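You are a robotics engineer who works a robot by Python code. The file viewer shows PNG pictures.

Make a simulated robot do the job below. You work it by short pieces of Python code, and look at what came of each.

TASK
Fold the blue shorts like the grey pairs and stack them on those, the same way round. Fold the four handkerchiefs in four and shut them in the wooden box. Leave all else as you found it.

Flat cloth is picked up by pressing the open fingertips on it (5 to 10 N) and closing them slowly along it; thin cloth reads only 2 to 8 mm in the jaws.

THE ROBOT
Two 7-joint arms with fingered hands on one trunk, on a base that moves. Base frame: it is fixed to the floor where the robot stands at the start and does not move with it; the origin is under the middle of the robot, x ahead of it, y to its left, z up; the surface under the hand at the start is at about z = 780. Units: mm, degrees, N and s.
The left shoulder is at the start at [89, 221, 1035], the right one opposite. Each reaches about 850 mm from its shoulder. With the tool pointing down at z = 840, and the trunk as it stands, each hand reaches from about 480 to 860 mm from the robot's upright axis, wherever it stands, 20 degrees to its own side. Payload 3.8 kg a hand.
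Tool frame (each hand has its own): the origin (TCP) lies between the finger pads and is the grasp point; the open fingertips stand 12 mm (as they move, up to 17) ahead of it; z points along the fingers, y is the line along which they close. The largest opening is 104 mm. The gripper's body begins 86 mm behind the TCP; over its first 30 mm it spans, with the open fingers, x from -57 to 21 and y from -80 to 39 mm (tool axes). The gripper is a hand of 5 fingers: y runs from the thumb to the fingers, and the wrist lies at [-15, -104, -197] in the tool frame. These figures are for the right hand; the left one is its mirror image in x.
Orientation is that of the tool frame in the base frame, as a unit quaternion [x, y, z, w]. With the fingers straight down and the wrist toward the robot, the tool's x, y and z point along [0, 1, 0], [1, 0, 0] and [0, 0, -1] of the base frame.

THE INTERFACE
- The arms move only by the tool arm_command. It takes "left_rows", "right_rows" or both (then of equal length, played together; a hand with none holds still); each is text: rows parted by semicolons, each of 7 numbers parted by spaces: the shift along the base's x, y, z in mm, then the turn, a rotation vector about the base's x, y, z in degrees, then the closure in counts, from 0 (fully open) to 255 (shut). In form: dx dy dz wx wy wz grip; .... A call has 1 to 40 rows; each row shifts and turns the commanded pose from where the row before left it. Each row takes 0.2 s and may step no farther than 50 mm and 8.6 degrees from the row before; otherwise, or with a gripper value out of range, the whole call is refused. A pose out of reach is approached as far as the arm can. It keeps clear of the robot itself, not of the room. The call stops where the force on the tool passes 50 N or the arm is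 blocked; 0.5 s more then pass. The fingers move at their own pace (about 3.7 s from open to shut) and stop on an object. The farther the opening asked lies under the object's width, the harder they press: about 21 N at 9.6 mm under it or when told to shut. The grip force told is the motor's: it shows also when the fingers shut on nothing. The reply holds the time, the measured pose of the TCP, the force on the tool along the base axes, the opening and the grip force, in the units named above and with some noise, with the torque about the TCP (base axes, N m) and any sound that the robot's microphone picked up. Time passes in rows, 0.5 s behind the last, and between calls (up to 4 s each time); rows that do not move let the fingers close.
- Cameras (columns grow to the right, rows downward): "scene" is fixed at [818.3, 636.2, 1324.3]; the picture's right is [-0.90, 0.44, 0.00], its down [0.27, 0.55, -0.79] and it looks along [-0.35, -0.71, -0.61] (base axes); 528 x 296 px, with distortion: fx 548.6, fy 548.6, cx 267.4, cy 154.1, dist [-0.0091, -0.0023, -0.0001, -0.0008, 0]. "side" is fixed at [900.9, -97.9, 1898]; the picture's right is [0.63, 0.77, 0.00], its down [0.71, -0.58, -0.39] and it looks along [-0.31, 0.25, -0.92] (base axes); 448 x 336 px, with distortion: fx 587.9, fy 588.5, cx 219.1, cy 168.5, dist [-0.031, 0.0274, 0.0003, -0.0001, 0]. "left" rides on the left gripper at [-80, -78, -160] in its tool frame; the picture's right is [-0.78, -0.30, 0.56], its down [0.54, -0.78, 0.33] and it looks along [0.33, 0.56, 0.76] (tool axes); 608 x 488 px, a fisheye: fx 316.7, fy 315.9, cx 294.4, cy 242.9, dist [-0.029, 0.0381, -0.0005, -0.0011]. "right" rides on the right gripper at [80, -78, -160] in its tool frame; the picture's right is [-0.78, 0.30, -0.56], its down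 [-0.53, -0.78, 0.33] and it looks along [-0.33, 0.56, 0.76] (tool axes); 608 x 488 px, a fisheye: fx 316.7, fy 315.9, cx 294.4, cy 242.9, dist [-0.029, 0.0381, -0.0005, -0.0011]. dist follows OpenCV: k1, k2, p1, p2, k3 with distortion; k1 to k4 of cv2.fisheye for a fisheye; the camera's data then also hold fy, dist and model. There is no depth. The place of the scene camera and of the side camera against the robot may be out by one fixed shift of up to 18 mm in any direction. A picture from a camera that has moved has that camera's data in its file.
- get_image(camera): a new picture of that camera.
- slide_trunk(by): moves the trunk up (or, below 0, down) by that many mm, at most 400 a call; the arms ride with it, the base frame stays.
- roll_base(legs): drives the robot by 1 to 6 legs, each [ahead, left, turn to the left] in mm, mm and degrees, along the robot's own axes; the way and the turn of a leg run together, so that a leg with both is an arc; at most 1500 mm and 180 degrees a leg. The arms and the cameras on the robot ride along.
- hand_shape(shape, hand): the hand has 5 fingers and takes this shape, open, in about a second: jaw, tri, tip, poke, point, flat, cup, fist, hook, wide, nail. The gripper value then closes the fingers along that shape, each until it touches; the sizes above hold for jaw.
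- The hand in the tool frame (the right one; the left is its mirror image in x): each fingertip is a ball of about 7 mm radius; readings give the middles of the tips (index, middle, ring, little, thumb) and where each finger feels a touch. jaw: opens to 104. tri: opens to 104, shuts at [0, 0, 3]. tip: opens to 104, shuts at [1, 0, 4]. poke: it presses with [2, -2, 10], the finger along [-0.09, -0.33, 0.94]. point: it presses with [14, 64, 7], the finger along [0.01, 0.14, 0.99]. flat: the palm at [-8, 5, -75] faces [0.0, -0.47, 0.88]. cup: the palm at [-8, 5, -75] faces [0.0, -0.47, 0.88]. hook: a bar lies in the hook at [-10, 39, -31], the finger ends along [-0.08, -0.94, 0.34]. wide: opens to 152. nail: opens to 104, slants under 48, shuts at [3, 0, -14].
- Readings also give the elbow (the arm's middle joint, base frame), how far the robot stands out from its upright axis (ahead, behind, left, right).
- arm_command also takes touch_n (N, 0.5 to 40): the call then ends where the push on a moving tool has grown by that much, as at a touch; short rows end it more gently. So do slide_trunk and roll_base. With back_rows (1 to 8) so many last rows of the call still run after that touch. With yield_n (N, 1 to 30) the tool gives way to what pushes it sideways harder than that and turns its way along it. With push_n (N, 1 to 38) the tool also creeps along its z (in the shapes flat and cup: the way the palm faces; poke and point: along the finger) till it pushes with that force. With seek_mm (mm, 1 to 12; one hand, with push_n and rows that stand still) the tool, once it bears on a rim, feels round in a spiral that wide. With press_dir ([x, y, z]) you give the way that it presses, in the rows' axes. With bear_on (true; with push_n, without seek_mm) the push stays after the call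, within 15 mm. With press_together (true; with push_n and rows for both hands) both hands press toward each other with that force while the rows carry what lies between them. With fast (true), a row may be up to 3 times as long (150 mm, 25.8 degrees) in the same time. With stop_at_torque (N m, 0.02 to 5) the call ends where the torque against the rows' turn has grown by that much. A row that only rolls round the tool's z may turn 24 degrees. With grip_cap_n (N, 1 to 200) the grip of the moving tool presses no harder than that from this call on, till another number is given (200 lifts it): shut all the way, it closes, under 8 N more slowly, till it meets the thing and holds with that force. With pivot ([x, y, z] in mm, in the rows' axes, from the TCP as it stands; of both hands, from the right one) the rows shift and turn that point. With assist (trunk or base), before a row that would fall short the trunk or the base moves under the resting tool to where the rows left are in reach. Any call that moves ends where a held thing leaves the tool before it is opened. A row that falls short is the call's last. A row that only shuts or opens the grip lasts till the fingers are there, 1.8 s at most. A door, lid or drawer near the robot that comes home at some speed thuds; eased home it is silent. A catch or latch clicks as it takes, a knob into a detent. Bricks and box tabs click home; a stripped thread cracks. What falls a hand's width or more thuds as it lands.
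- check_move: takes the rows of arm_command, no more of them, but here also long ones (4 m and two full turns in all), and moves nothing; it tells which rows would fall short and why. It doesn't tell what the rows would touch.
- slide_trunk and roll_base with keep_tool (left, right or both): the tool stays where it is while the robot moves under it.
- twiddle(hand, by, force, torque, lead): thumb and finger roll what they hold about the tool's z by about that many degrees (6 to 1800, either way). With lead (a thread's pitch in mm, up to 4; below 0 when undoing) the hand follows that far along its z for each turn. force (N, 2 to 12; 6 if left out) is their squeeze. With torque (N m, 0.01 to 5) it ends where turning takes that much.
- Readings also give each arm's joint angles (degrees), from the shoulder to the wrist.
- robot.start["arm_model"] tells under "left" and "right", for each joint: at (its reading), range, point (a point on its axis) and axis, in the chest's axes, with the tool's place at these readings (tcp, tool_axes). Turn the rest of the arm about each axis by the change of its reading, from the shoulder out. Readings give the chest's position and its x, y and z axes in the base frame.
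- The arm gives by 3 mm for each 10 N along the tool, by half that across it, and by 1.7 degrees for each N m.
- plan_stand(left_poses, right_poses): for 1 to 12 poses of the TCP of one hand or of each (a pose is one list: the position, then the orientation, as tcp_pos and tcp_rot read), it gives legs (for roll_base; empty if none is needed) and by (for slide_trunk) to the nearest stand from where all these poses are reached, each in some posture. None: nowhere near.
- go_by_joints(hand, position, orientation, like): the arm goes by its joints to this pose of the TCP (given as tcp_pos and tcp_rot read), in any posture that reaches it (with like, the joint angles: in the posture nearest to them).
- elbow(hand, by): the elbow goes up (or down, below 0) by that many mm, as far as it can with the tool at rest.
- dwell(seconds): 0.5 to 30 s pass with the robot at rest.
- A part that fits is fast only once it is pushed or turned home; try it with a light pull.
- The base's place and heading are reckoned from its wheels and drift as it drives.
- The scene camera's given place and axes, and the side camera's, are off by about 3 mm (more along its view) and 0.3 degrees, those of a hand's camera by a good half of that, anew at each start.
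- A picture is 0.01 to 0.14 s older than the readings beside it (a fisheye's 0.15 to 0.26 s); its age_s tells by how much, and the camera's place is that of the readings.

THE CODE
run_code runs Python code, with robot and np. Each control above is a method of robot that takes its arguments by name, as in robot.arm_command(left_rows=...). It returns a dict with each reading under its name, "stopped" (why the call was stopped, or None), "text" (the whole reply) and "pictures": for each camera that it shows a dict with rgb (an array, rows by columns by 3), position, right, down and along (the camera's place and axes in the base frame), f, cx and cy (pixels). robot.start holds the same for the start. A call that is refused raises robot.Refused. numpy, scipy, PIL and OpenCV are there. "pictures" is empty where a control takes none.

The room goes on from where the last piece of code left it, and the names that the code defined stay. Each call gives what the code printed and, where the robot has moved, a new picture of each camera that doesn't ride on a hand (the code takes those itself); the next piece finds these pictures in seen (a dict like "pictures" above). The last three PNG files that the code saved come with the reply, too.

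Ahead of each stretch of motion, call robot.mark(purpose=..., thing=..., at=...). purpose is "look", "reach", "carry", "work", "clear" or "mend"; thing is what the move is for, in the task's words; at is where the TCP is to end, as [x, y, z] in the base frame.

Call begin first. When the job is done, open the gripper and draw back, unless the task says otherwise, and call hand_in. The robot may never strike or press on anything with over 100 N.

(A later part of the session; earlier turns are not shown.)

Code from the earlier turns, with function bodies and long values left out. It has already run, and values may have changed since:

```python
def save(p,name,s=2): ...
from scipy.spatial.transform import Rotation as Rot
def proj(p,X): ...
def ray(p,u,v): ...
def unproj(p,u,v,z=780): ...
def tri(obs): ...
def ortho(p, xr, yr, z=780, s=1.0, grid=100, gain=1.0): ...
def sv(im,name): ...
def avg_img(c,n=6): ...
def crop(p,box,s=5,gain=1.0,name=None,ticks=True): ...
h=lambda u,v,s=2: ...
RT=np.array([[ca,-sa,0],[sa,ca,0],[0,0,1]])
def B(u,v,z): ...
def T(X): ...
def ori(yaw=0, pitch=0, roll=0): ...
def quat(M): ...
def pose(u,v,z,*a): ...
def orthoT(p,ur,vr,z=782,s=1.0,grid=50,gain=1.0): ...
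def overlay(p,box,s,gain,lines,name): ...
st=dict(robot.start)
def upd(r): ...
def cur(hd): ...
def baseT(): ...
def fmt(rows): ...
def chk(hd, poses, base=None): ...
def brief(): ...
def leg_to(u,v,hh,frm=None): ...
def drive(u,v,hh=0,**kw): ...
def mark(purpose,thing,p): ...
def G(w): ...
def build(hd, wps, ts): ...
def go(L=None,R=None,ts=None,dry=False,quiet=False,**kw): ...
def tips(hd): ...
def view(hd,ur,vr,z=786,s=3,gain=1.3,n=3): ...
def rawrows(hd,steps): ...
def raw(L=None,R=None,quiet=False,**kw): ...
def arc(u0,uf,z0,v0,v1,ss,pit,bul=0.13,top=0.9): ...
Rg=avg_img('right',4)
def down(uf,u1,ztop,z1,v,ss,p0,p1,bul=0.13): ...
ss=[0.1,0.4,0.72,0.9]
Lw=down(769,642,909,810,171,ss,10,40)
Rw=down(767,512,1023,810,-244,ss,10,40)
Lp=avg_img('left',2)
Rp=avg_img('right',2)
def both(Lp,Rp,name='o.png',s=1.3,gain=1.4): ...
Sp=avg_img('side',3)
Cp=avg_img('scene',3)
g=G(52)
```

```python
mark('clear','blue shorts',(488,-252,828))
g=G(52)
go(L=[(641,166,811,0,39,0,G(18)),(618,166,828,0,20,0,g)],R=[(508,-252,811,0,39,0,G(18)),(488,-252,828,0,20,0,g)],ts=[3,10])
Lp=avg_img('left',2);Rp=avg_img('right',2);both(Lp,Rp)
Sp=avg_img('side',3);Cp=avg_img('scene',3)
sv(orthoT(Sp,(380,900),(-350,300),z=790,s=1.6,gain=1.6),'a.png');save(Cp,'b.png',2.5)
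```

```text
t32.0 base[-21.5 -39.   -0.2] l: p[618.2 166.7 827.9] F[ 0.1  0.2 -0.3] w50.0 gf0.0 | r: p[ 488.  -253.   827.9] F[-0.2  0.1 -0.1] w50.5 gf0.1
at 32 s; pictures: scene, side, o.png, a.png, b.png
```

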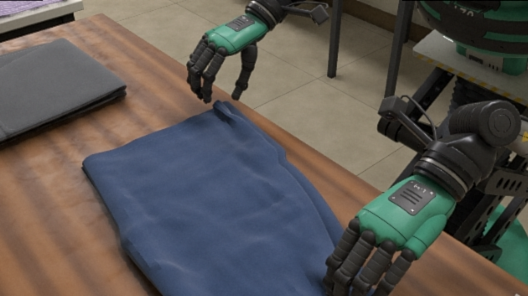

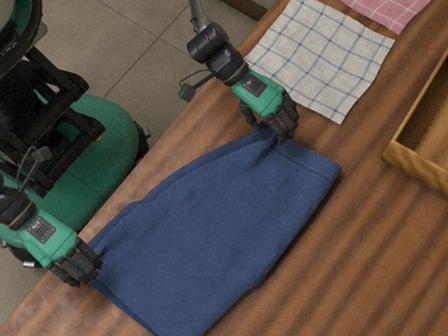

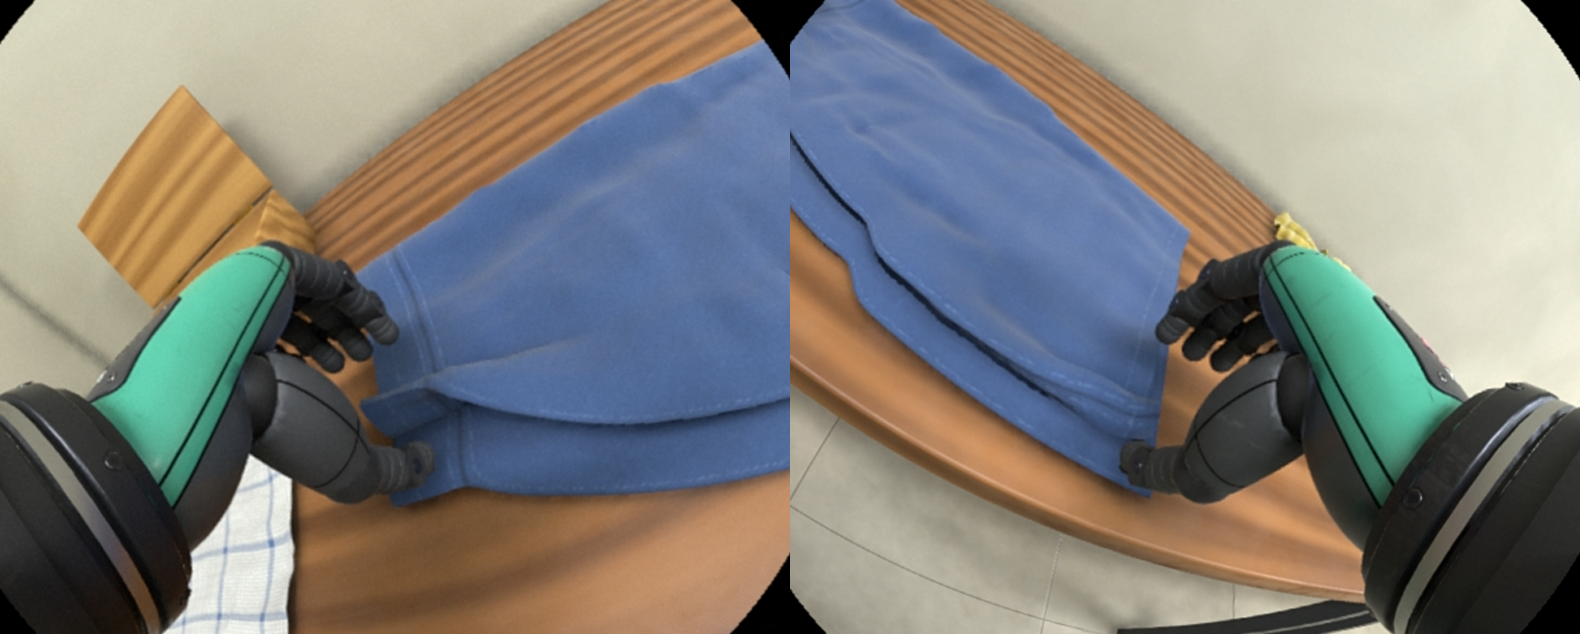

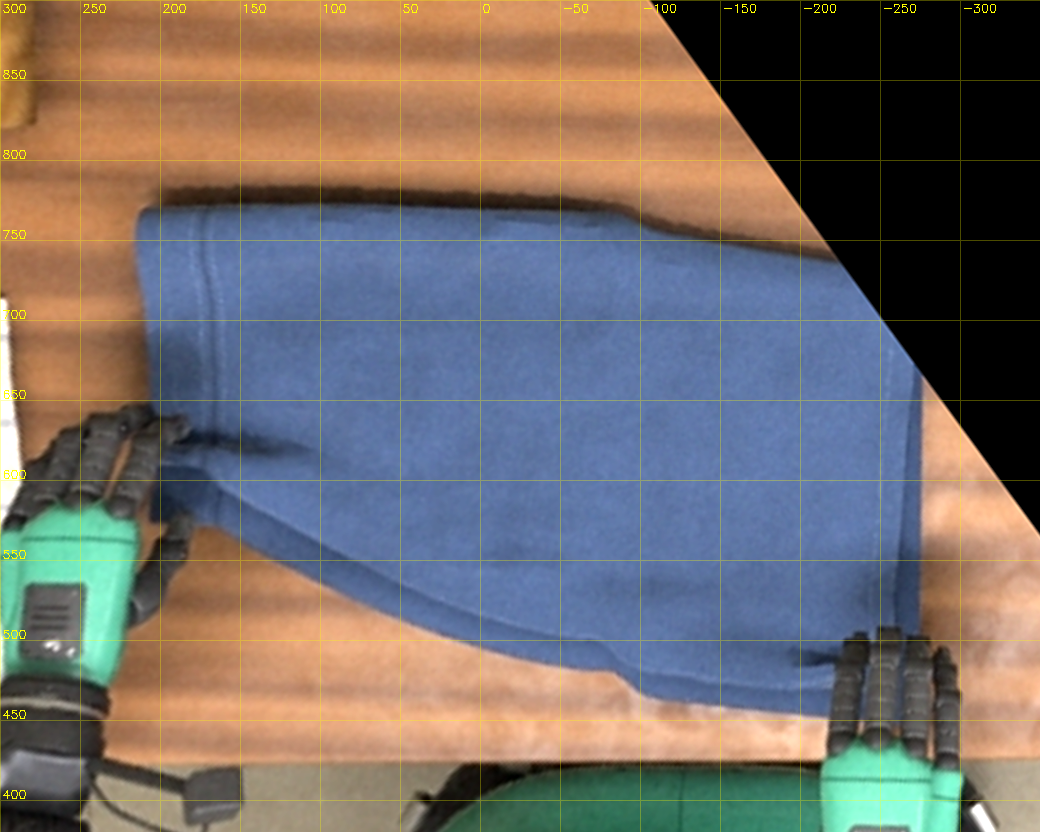

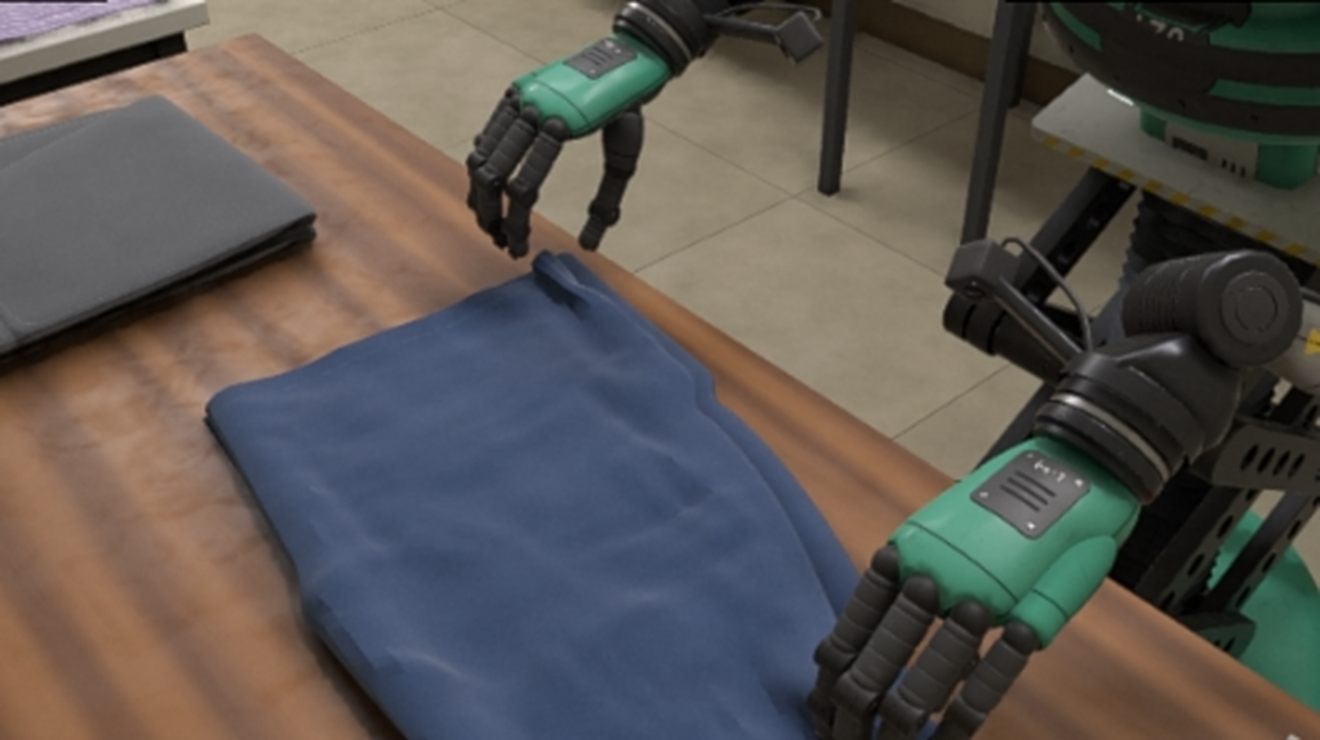

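```python
Lp=avg_img('left',6);Rp=avg_img('right',6);Cp=avg_img('scene',6)
sv(np.hstack([crop(Lp,(260,250,420,400),5,1.9),crop(Rp,(160,250,320,400),5,1.9)]),'a.png')
crop(Cp,(185,80,275,150),10,2,'b.png')
sv(np.hstack([orthoT(Lp,(540,700),(80,240),z=795,s=4,grid=20,gain=1.8),orthoT(Rp,(410,570),(-320,-160),z=795,s=4,grid=20,gain=1.8)]),'c.png')
```

```text
at 32 s; pictures: a.png, b.png, c.png
```

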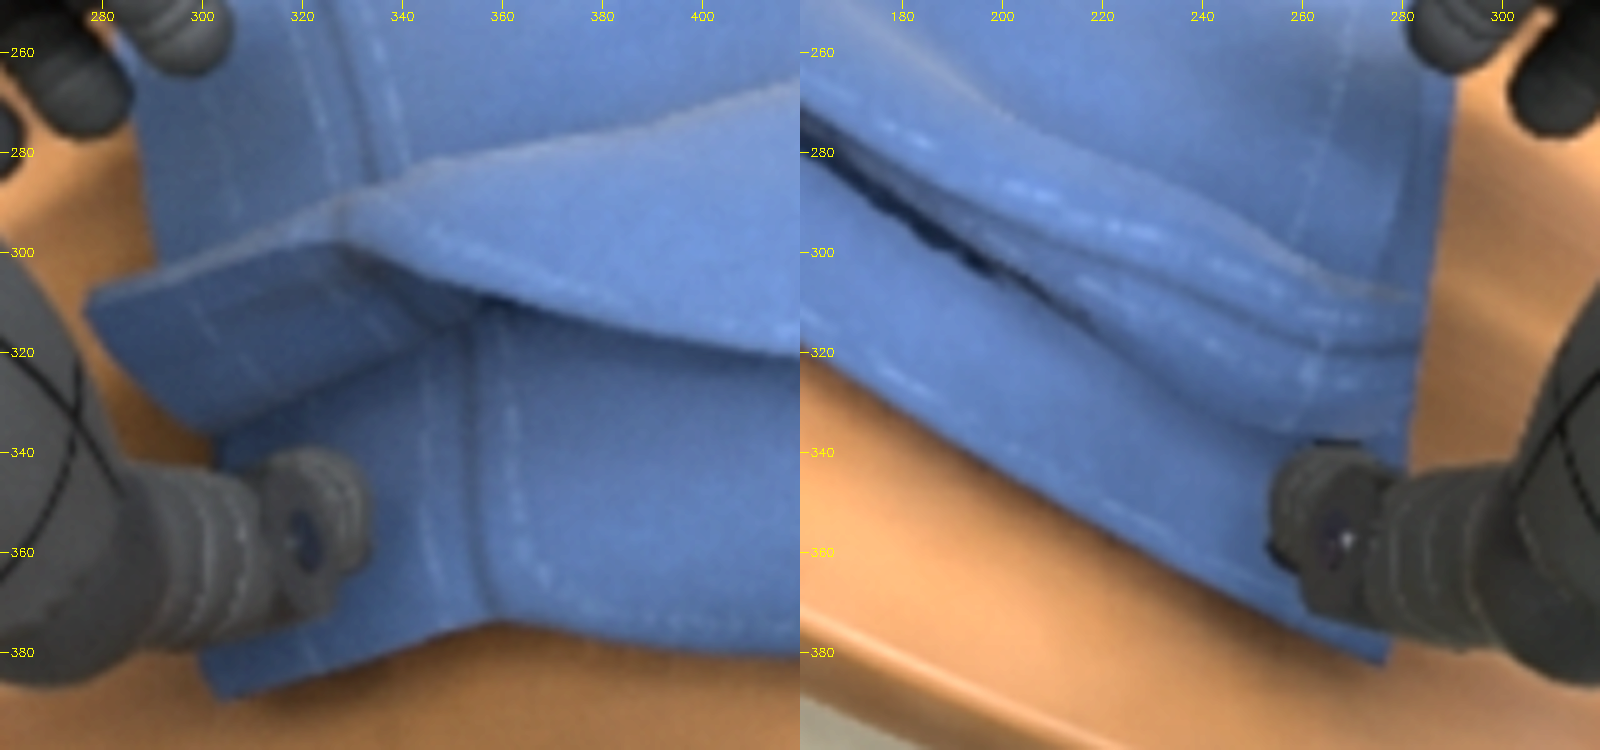

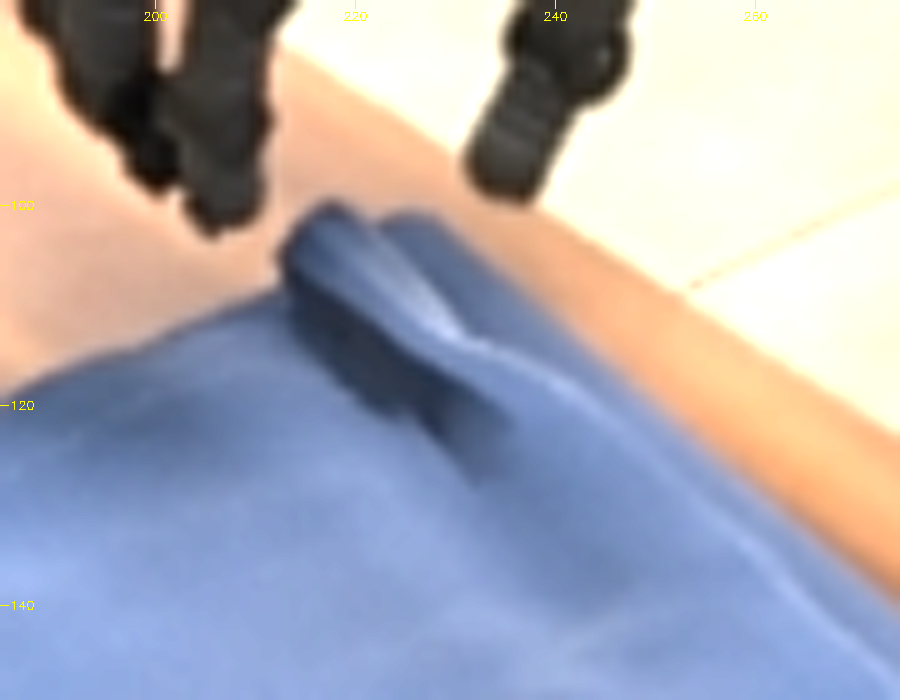

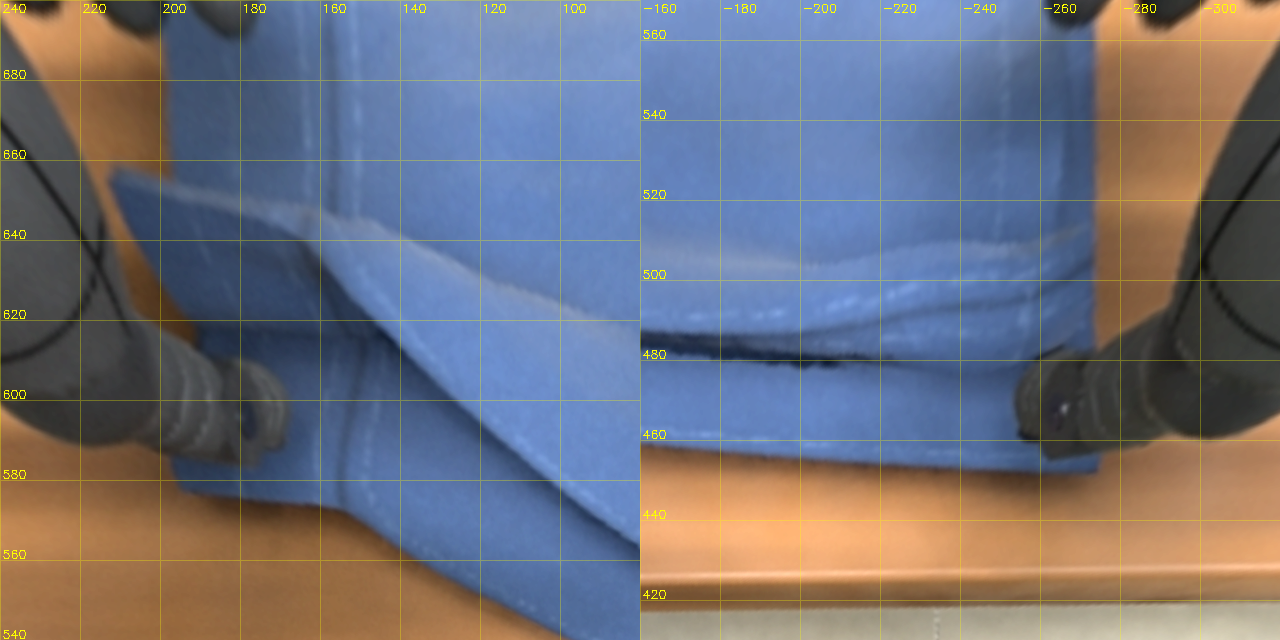

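```python
mark('work','blue shorts',(420,-246,813))
Lw=[(616,166,820,0,0,0,g),(606,166,812.5,0,-15,0,g),(548,166,811,0,-15,0,g),(538,166,830,0,-15,0,g)]
Rw=[(487,-247,821,0,0,0,g),(480,-246,813.5,0,-15,0,g),(424,-246,812,0,-15,0,g),(414,-246,831,0,-15,0,g)]
go(L=Lw,R=Rw,ts=[3,5,12,14])
Lp=avg_img('left',2);Rp=avg_img('right',2);both(Lp,Rp)
Sp=avg_img('side',3);Cp=avg_img('scene',3)
sv(orthoT(Sp,(380,900),(-350,300),z=790,s=1.6,gain=1.6),'a.png');save(Cp,'b.png',2.5)
```

```text
t35.3 base[-21.5 -39.   -0.2] l: p[537.8 165.9 830.2] F[ 0.3 -0.2  0.7] w51.8 gf0.1 | r: p[ 413.9 -245.9  830.1] F[0.1 0.3 0.2] w50.5 gf0.0
at 35 s; pictures: scene, side, o.png, a.png, b.png
```

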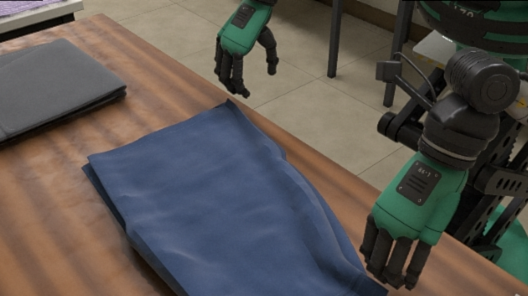

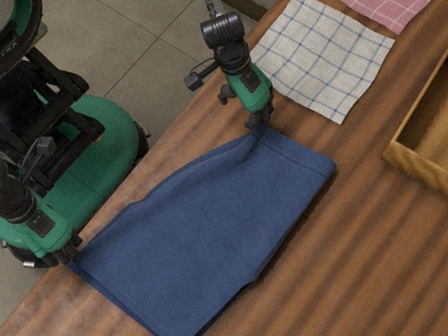

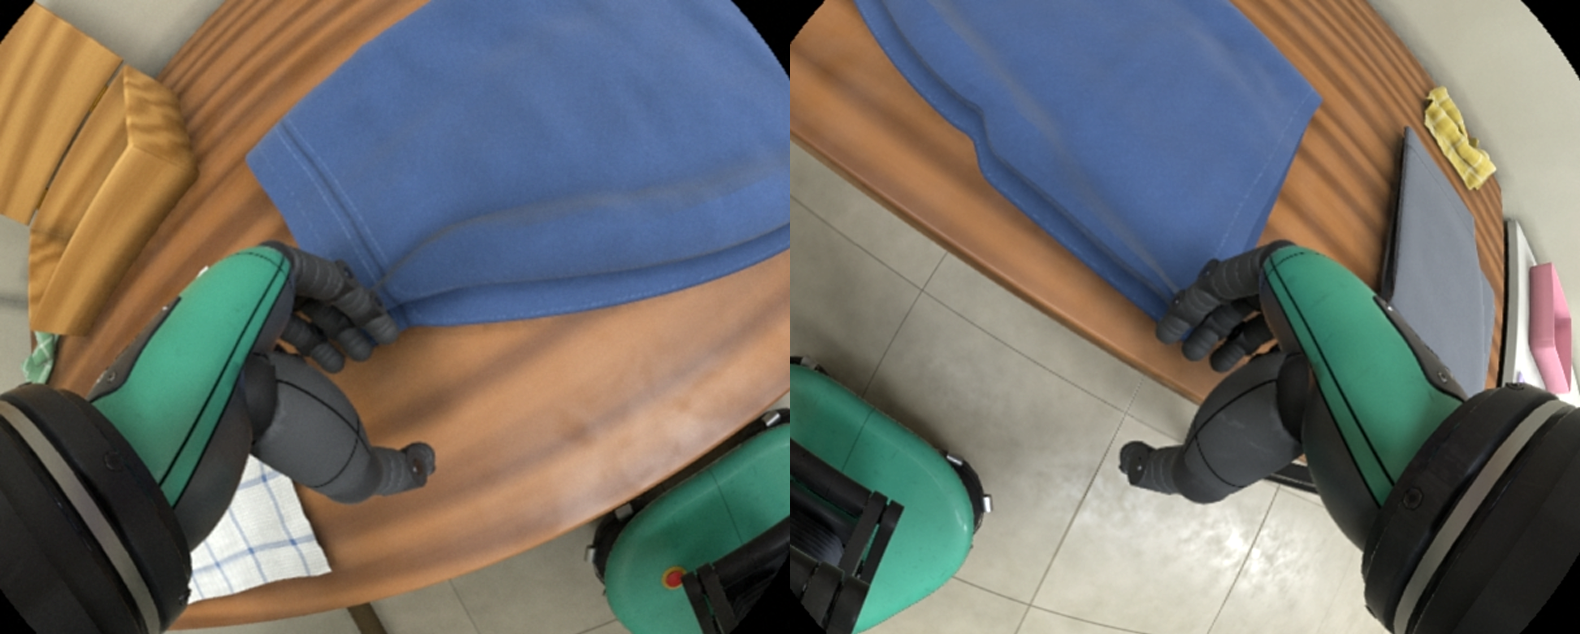

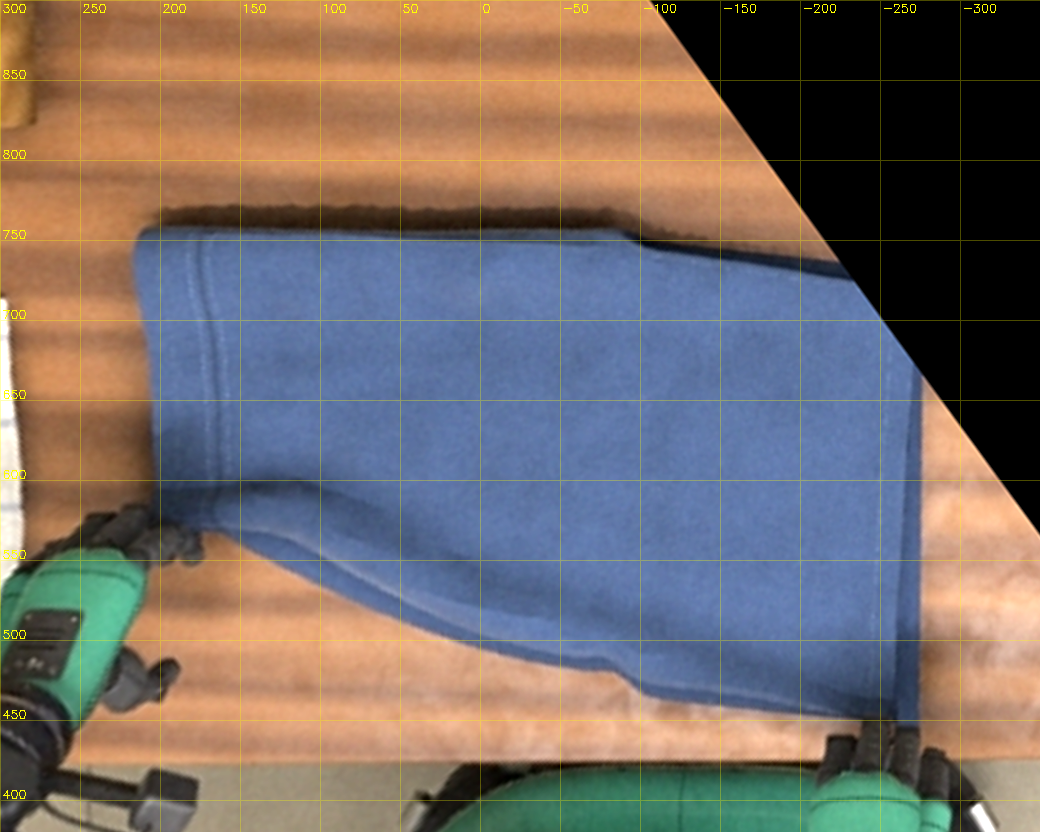

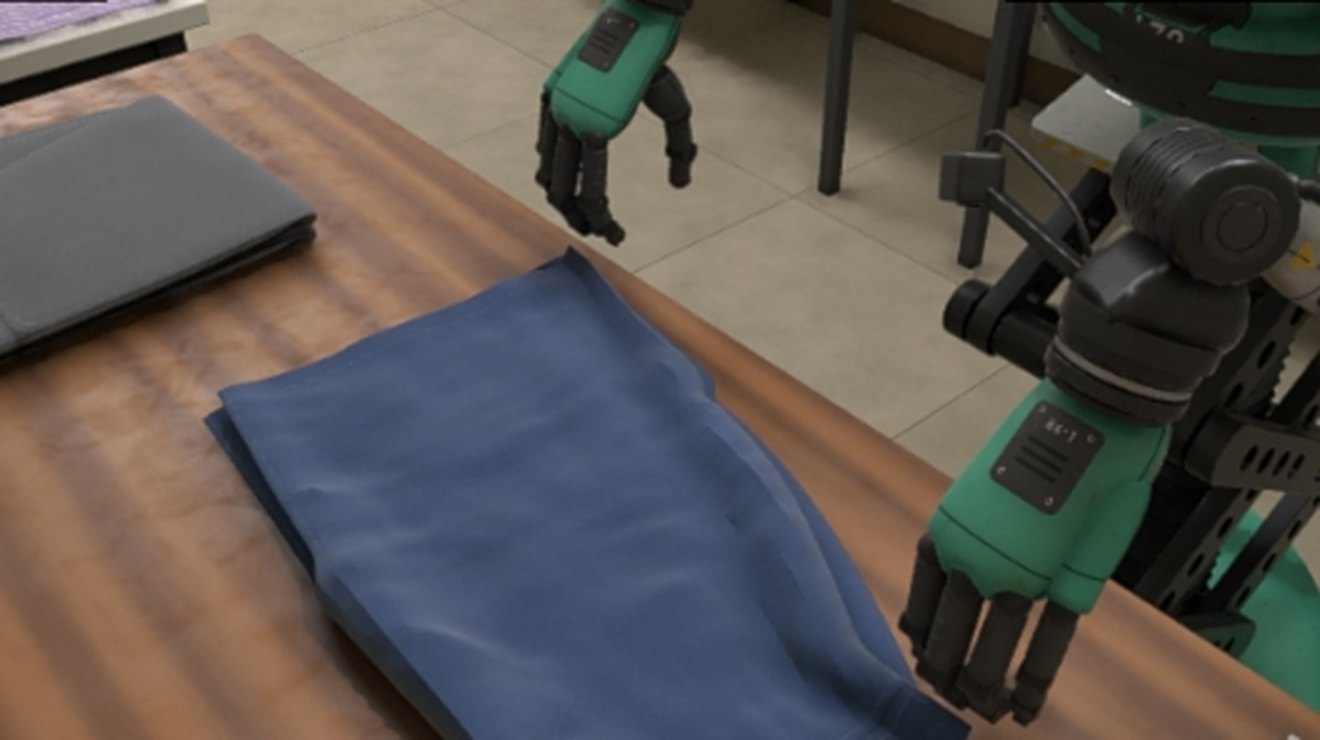

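```python
from scipy.optimize import least_squares
AM=robot.start['arm_model']
def fk(hd,q):
    m=AM[hd]; Rr=np.eye(3); t=np.zeros(3); pts=[]
    for i in range(7):
        a=np.array(m['axis'][i]);p=np.array(m['point'][i]); pts.append(Rr@p+t)
        Q=Rot.from_rotvec(a/np.linalg.norm(a)*np.radians(q[i]-m['at'][i])).as_matrix()
        t=t+Rr@(p-Q@p); Rr=Rr@Q
    return Rr@np.array(m['tcp'])+t, Rr@np.array(m['tool_axes']).T, np.array(pts)
def chest(base,dz=0,bow=None):
    bow=16.2 if bow is None else bow
    Z=Rot.from_euler('z',base[2],degrees=True).as_matrix()
    return np.array([base[0],base[1],0])+Z@np.array([51,0,1046+dz]), Z@Rot.from_euler('y',bow,degrees=True).as_matrix()
def ik(hd,w,base,dz=0,q0=None,bow=None):
    c,Cx=chest(base,dz,bow); pt=Cx.T@(np.array(w[:3],float)-c); Mt=Cx.T@RT.T@ori(*w[3:6])
    rg=np.array(AM[hd]['range']); q0=np.array(q0 if q0 is not None else st[hd+'_joint angles'],float)
    mid=rg.mean(1);half=(rg[:,1]-rg[:,0])/2
    def f(q):
        p,M,_=fk(hd,q); return np.r_[p-pt,Rot.from_matrix(M@Mt.T).as_rotvec()*300,0.01*(q-q0),1.0*((q-mid)/half)**4]
    s=least_squares(f,np.clip(q0,rg[:,0]+1,rg[:,1]-1),bounds=(rg[:,0],rg[:,1]))
    p,M,pts=fk(hd,s.x); return s.x,np.linalg.norm(s.fun[:6]),(pts@Cx.T+c)[3]
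print(ori(0,0,10)@RT*0+RT.T@ori(0,0,10))
Lg=(735,160,800,-100,0,-10);Rg_=(598,160,800,-80,0,10)
for b in [(100,250,-15),(130,350,-25),(130,450,-35),(150,550,-45)]:
  for dz in (0,120):
    print(b,dz,*[ '%s %s e%.0f elb%s'%((hd,)+ik(hd,w,b,dz)) for hd,w in(('left',Lg),('right',Rg_))],sep='\n    ')
  print('   ',chk('left',[(600,170,900,-40,0,0),Lg],b).split('\n')[0][:200]);print('   ',chk('right',[(500,-50,900,-30,0,0),Rg_],b).split('\n')[0][:200])
```

```text
[[ 0.   1.  -0. ]
 [ 1.  -0.   0.2]
 [ 0.2  0.  -1. ]]
(100, 250, -15)
    0
    left [ 83.3  14.3 -42.3  48.4  82.3 -92.7 -57.3] e0 elb[521.2 420.5 943.1]
    right [  35.3  -23.   -39.2   97.8  -50.4 -115.    83.7] e34 elb[266.4 112.5 795.5]
(100, 250, -15)
    120
    left [ 76.7   7.8 -38.1  33.7  74.3 -84.6 -71.4] e0 elb[ 505.1  392.5 1031.6]
    right [  40.3  -12.5  -49.2   85.2  -29.9 -115.   105.5] e0 elb[278.6  61.1 907.2]
    every row is in reach
    every row is in reach
(130, 350, -25)
    0
    left [ 77.4  20.2 -40.7  62.1  80.6 -88.1 -44. ] e0 elb[571.8 479.2 919.5]
    right [ 105.7   10.1  -96.6  101.2   59.8 -109.4  146.2] e0 elb[ 373.1  -31.9 1029.4]
(130, 350, -25)
    120
    left [ 68.7  15.4 -38.4  51.8  74.4 -80.  -56.1] e0 elb[548.1 464.7 999.2]
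    right [  50.6    2.5  -62.2   93.8   -7.4 -115.   111. ] e0 elb[283.5  49.5 921.3]
    every row is in reach
    every row is in reach
(130, 450, -35)
    0
    left [ 78.7  19.8 -37.7  56.3  76.3 -85.  -41. ] e0 elb[589.5 497.8 926. ]
    right [  96.4   12.   -87.3   96.2   45.1 -107.   126.2] e0 elb[293.7  26.6 987.2]
(130, 450, -35)
    120
    left [ 71.1  14.6 -35.3  44.8  71.6 -76.  -53.5] e0 elb[ 566.1  484.1 1010. ]
    right [  67.2    8.6  -74.6   88.8   13.2 -103.7  114.4] e0 elb[257.9  71.8 976.7]
    every row is in reach
    every row is in reach
(150, 550, -45)
    0
    left [ 79.6  20.2 -35.5  52.2  72.4 -81.4 -36.9] e0 elb[613.8 518.3 931.6]
    right [  88.1   10.7  -77.1   89.4   33.3 -101.4  106.6] e0 elb[236.3 114.4 950.7]
(150, 550, -45)
    120
    left [ 73.1  14.7 -32.9  39.3  69.2 -71.6 -49.7] e0 elb[ 590.   505.3 1019.5]
    right [ 68.2   7.4 -71.5  81.8  12.7 -92.9 102. ] e0 elb[217.4 156.2 982.2]
    every row is in reach
    every row is in reach
at 35 s; pictures: scene, side
```

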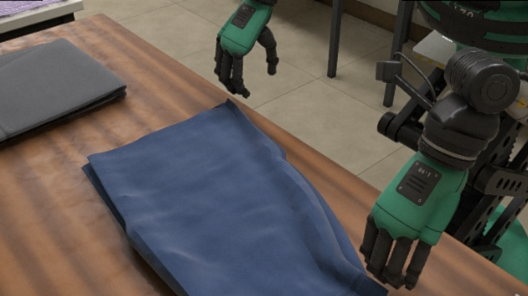

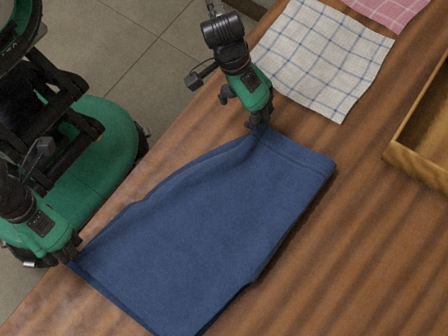

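```python
mark('reach','blue shorts',(735,165,840))
r=upd(robot.slide_trunk(by=80)); brief(); print(st['chest position'],st['chest axes'],st['trunk travel left (down, up)'])
r=drive(150,450,-38)
Lp=avg_img('left',3);Rp=avg_img('right',3);both(Lp,Rp)
Sp=avg_img('side',4)
sv(np.hstack([orthoT(Sp,(400,850),(-320,300),z=792,s=1.3,gain=1.6),orthoT(Lp,(400,850),(-320,300),z=792,s=1.3,gain=1.4)]),'a.png')
```

```text
t36.8 base[-21.6 -39.   -0.2] l: p[538.2 165.6 908. ] F[ 0.6 -0.2  0.5] w51.8 gf0.1 | r: p[ 413.7 -245.6  909. ] F[-0.1  0.1  0.3] w50.5 gf0.1  
[8.8, -37.6, 1134.2] [[0.9557, 0.2454, -0.1627], [-0.2487, 0.9686, 0.0001], [0.1576, 0.0404, 0.9867]] [-207.0, 249.0]
t39.9 base[152.4 444.6 -39.4] l: p[716.2 254.7 910. ] F[ 0.2 -0.4  0.5] w51.8 gf0.1 | r: p[359.6  14.6 911.2] F[0.4 0.3 0.2] w50.5 gf0.1
at 40 s; pictures: scene, side, o.png, a.png
```

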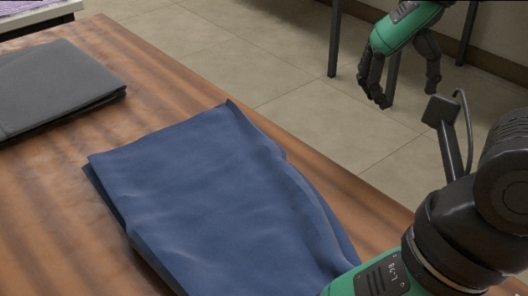

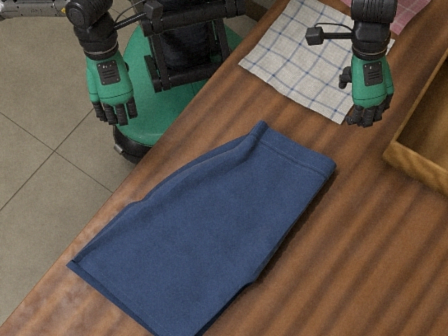

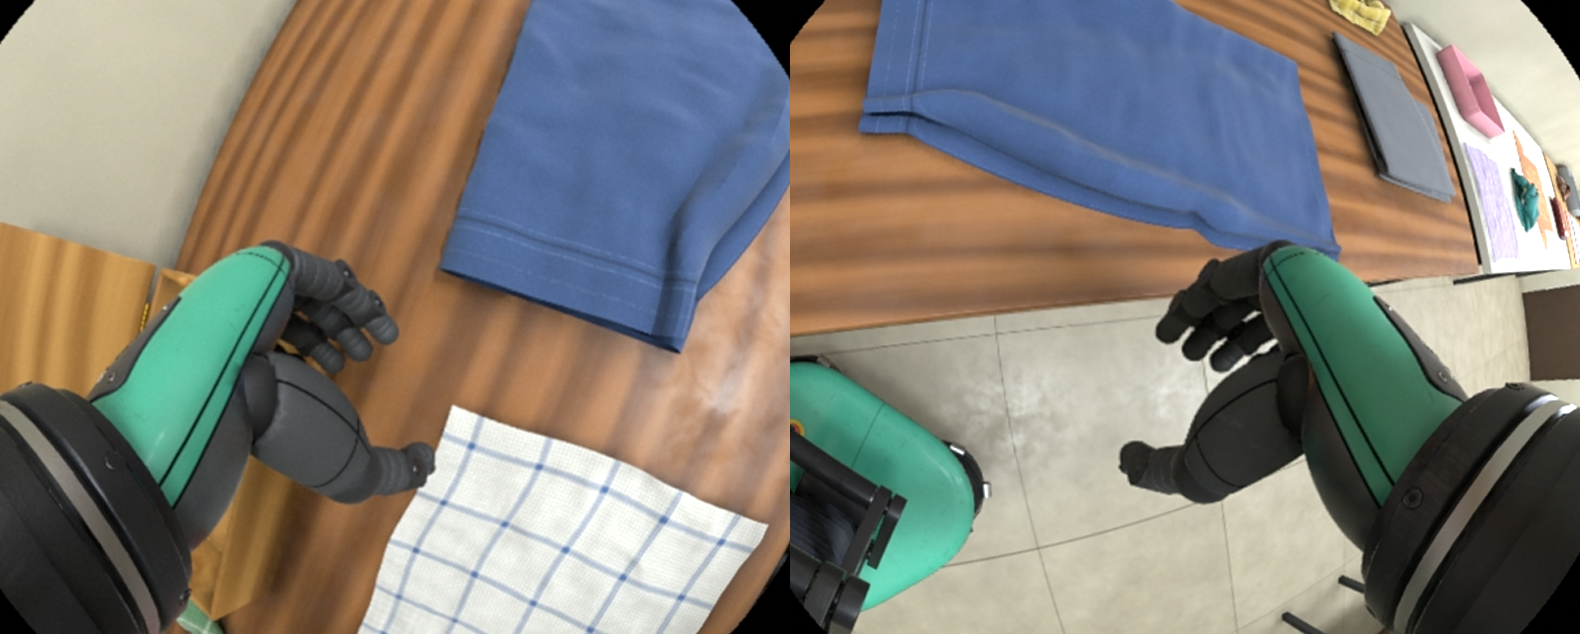

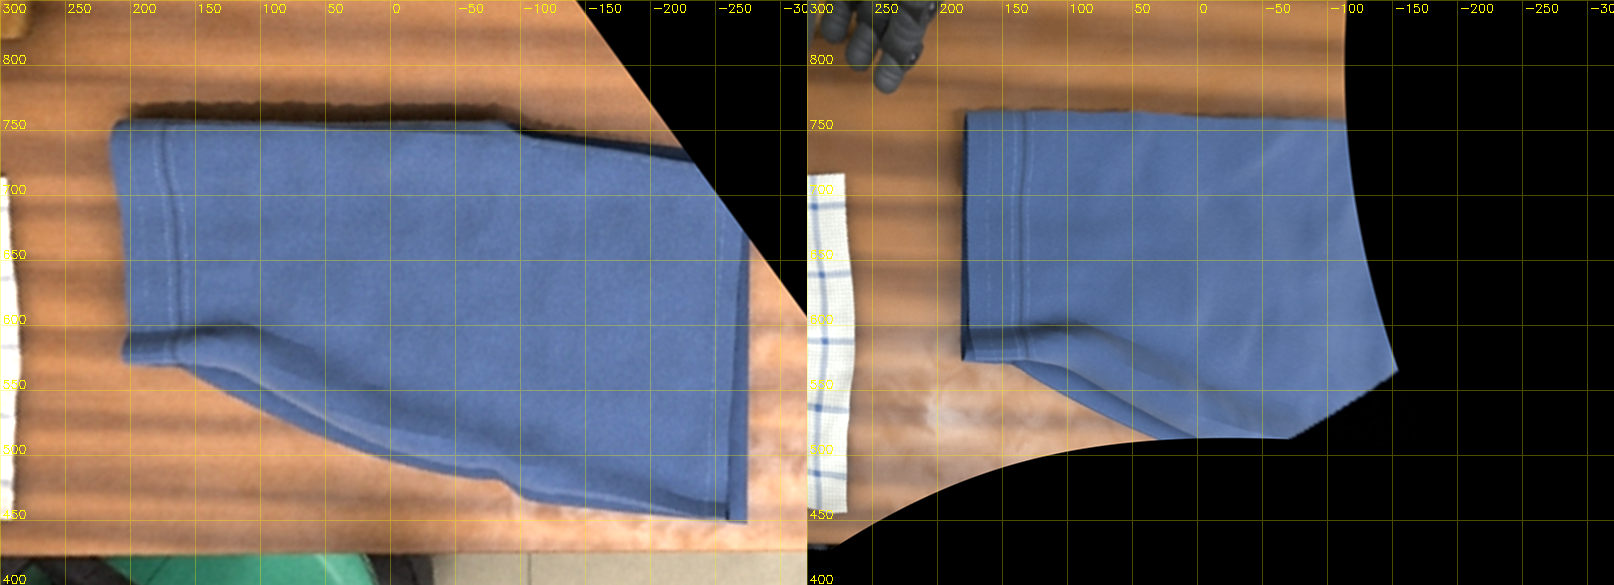

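```python
g=G(60)
Lw=[(735,190,880,-72,-6,-5,g),(733,129,830,-102,0,-10,g)]
Rw=[(500,80,890,-58,-6,5,g),(597,129,830,-78,0,10,g)]
go(L=Lw,R=Rw,ts=[6,12],dry=True)
mark('reach','blue shorts',(733,129,830))
go(L=Lw,R=Rw,ts=[6,12])
print(st['left_joint angles'],st['right_joint angles'],T(st['left_elbow']),T(st['right_elbow']))
Lp,a=view('left',(560,800),(30,250),z=792);Rp,b=view('right',(540,780),(30,250),z=792)
sv(np.hstack([a,b]),'a.png');both(Lp,Rp)
```

```text
left max step 14.0 5.6
right max step 29.1 3.7
every row is in reach
t43.4 base[152.  444.2 -39.4] l: p[732.5 127.9 829.3] F[-0.2 -0.3  0.5] w58.3 gf0.2 | r: p[596.  127.2 829. ] F[-0.   0.2  0.2] w58.6 gf0.0  
[69.4, 14.1, -31.3, 44.1, 68.5, -80.8, -49.7] [58.3, 6.2, -62.4, 90.4, 7.4, -104.6, 97.9] [ 576.4  459.7 1006.1] [232.1  89.4 945. ]
at 43 s; pictures: scene, side, a.png, o.png
```

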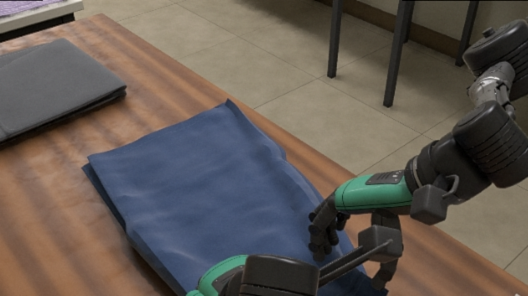

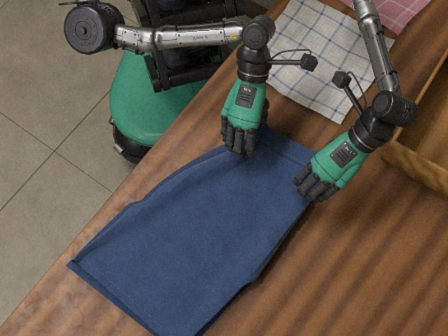

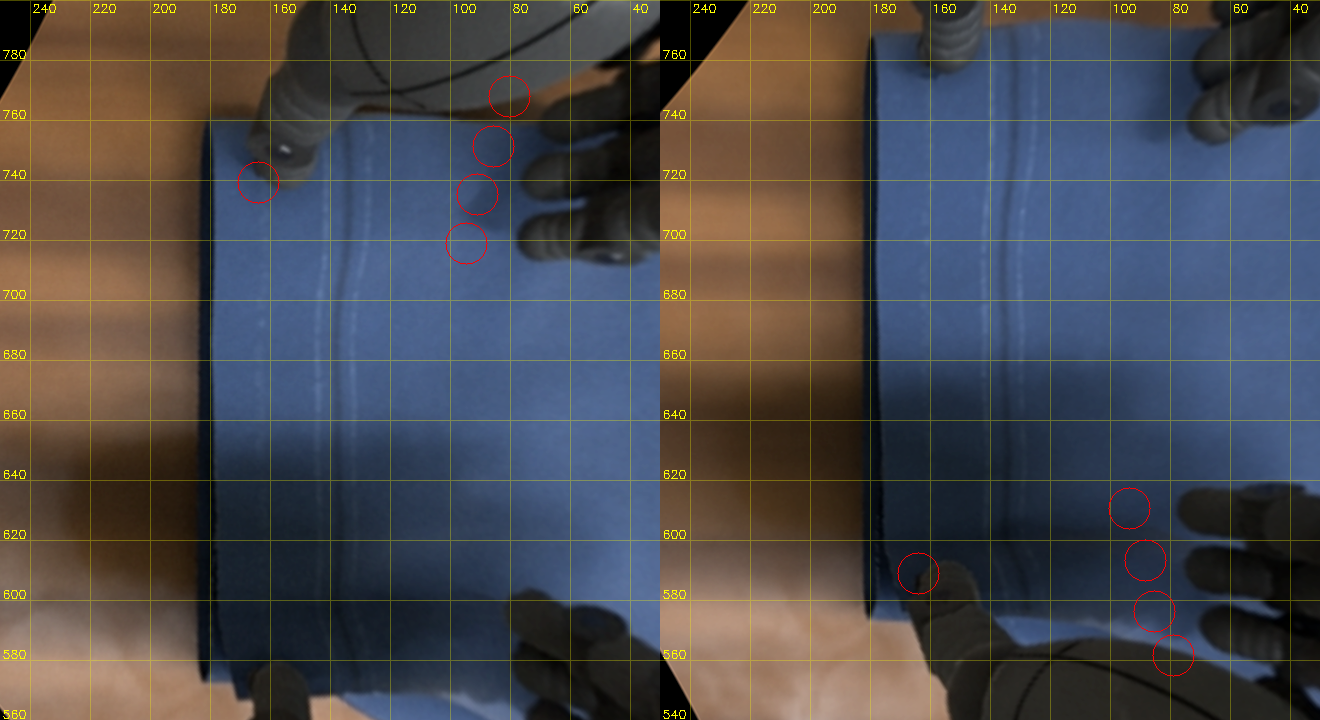

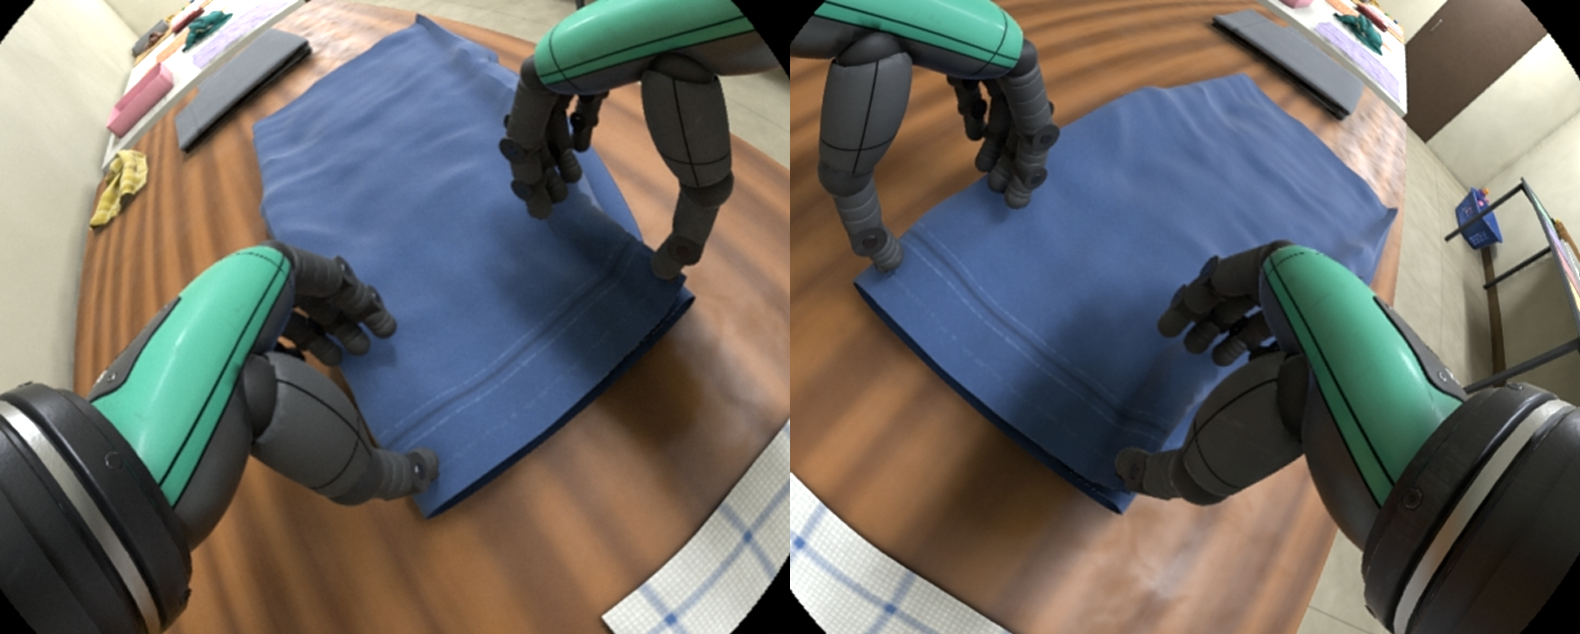

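```python
mark('reach','blue shorts',(734,129,800))
go(L=(735,129,806,-102,2,-10,g),R=(601,129,806,-78,2,10,g),ts=3)
r=raw(L=[(0,0,0,g)]*5,R=[(0,0,0,g)]*5,push_n=8,press_dir=[0,0,-1])
def tq(hd):
    p,M=cur(hd); F=M.T@np.array(st[hd+'_wrist_force']); Q=M.T@np.array(st[hd+'_wrist_torque'])*1000
    return 'bears at tool y=%.0f x=%.0f'%(Q[0]/F[2],-Q[1]/F[2]) if abs(F[2])>1 else 'no force'
print(tq('left'),tq('right'),r.get('left_touch'),r.get('right_touch'))
mark('work','blue shorts',(734,129,798))
gs=np.linspace(g,255,14)[1:]
steps=[(0,0,0,x) for x in gs]+[(0,0,0,255)]*2
r=raw(L=steps,R=steps,push_n=8,press_dir=[0,0,-1])
Lp=avg_img('left',3);Rp=avg_img('right',3);both(Lp,Rp,gain=1.7)
```

```text
t44.6 base[152.  444.2 -39.4] l: p[734.9 128.7 805.9] F[ 0.1 -0.   0.6] w58.3 gf0.0 | r: p[600.8 129.2 806.5] F[ 0.1 -0.   0.5] w58.6 gf0.0  
t46.1 base[152.  444.2 -39.4] l: p[734.9 128.6 797.2] F[-0.2 -0.3  5.5] w58.6 gf0.0 | r: p[600.5 128.9 800. ] F[-0.1 -1.1  7.1] w58.6 gf0.0  
bears at tool y=-19 x=18 bears at tool y=-25 x=-5 None None
t49.8 base[152.  444.2 -39.4] l: p[733.6 127.  796.4] F[-3.4 -2.6  8.1] w13.8 gf21.0 | r: p[601.1 128.  799.2] F[ 1.1 -2.2  8.8] w10.8 gf20.9
at 50 s; pictures: scene, side, o.png
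```

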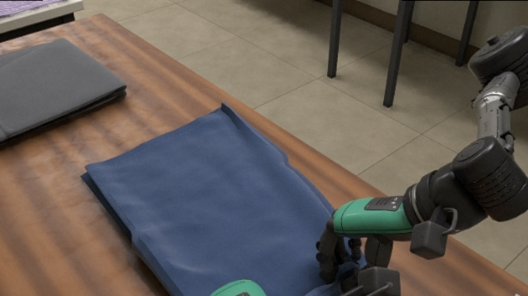

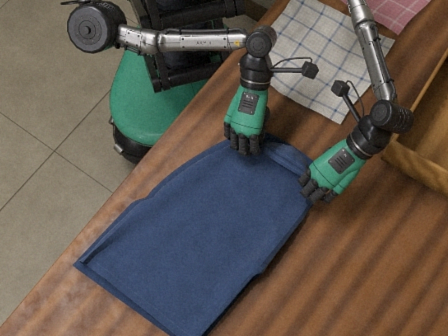

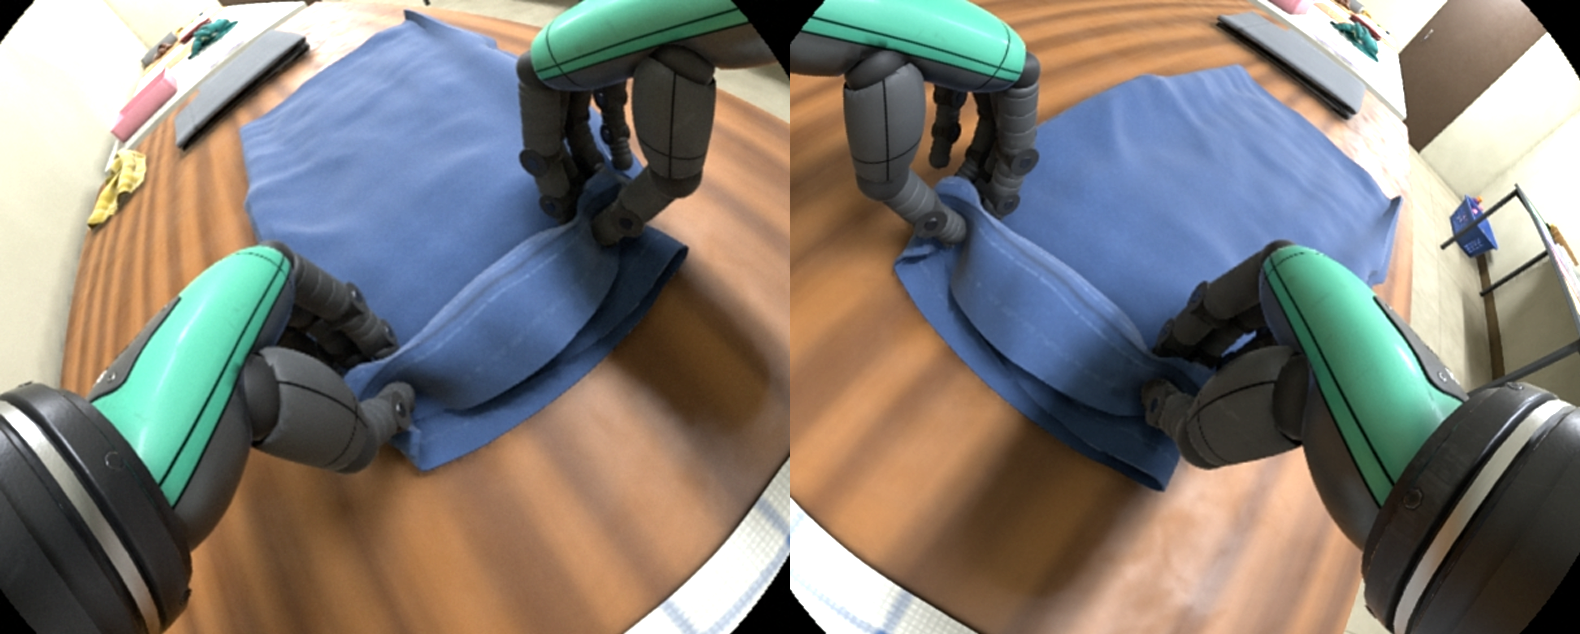

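```python
Sp0=Sp; Sp=avg_img('side',4)
sv(np.hstack([orthoT(Sp0,(400,850),(-320,300),z=792,s=1.3,gain=1.8),orthoT(Sp,(400,850),(-320,300),z=792,s=1.3,gain=1.8)]),'a.png')
Lp,a=view('left',(560,800),(30,250),z=788,gain=2,n=5);Rp,b=view('right',(540,780),(30,250),z=788,gain=2,n=5)
sv(np.hstack([a,b]),'b.png')
sv(np.hstack([crop(Lp,(250,150,540,380),3,2.2),crop(Rp,(60,120,350,400),3,2.2)[:690]]),'c.png')
```

```text
at 50 s; pictures: a.png, b.png, c.png
```

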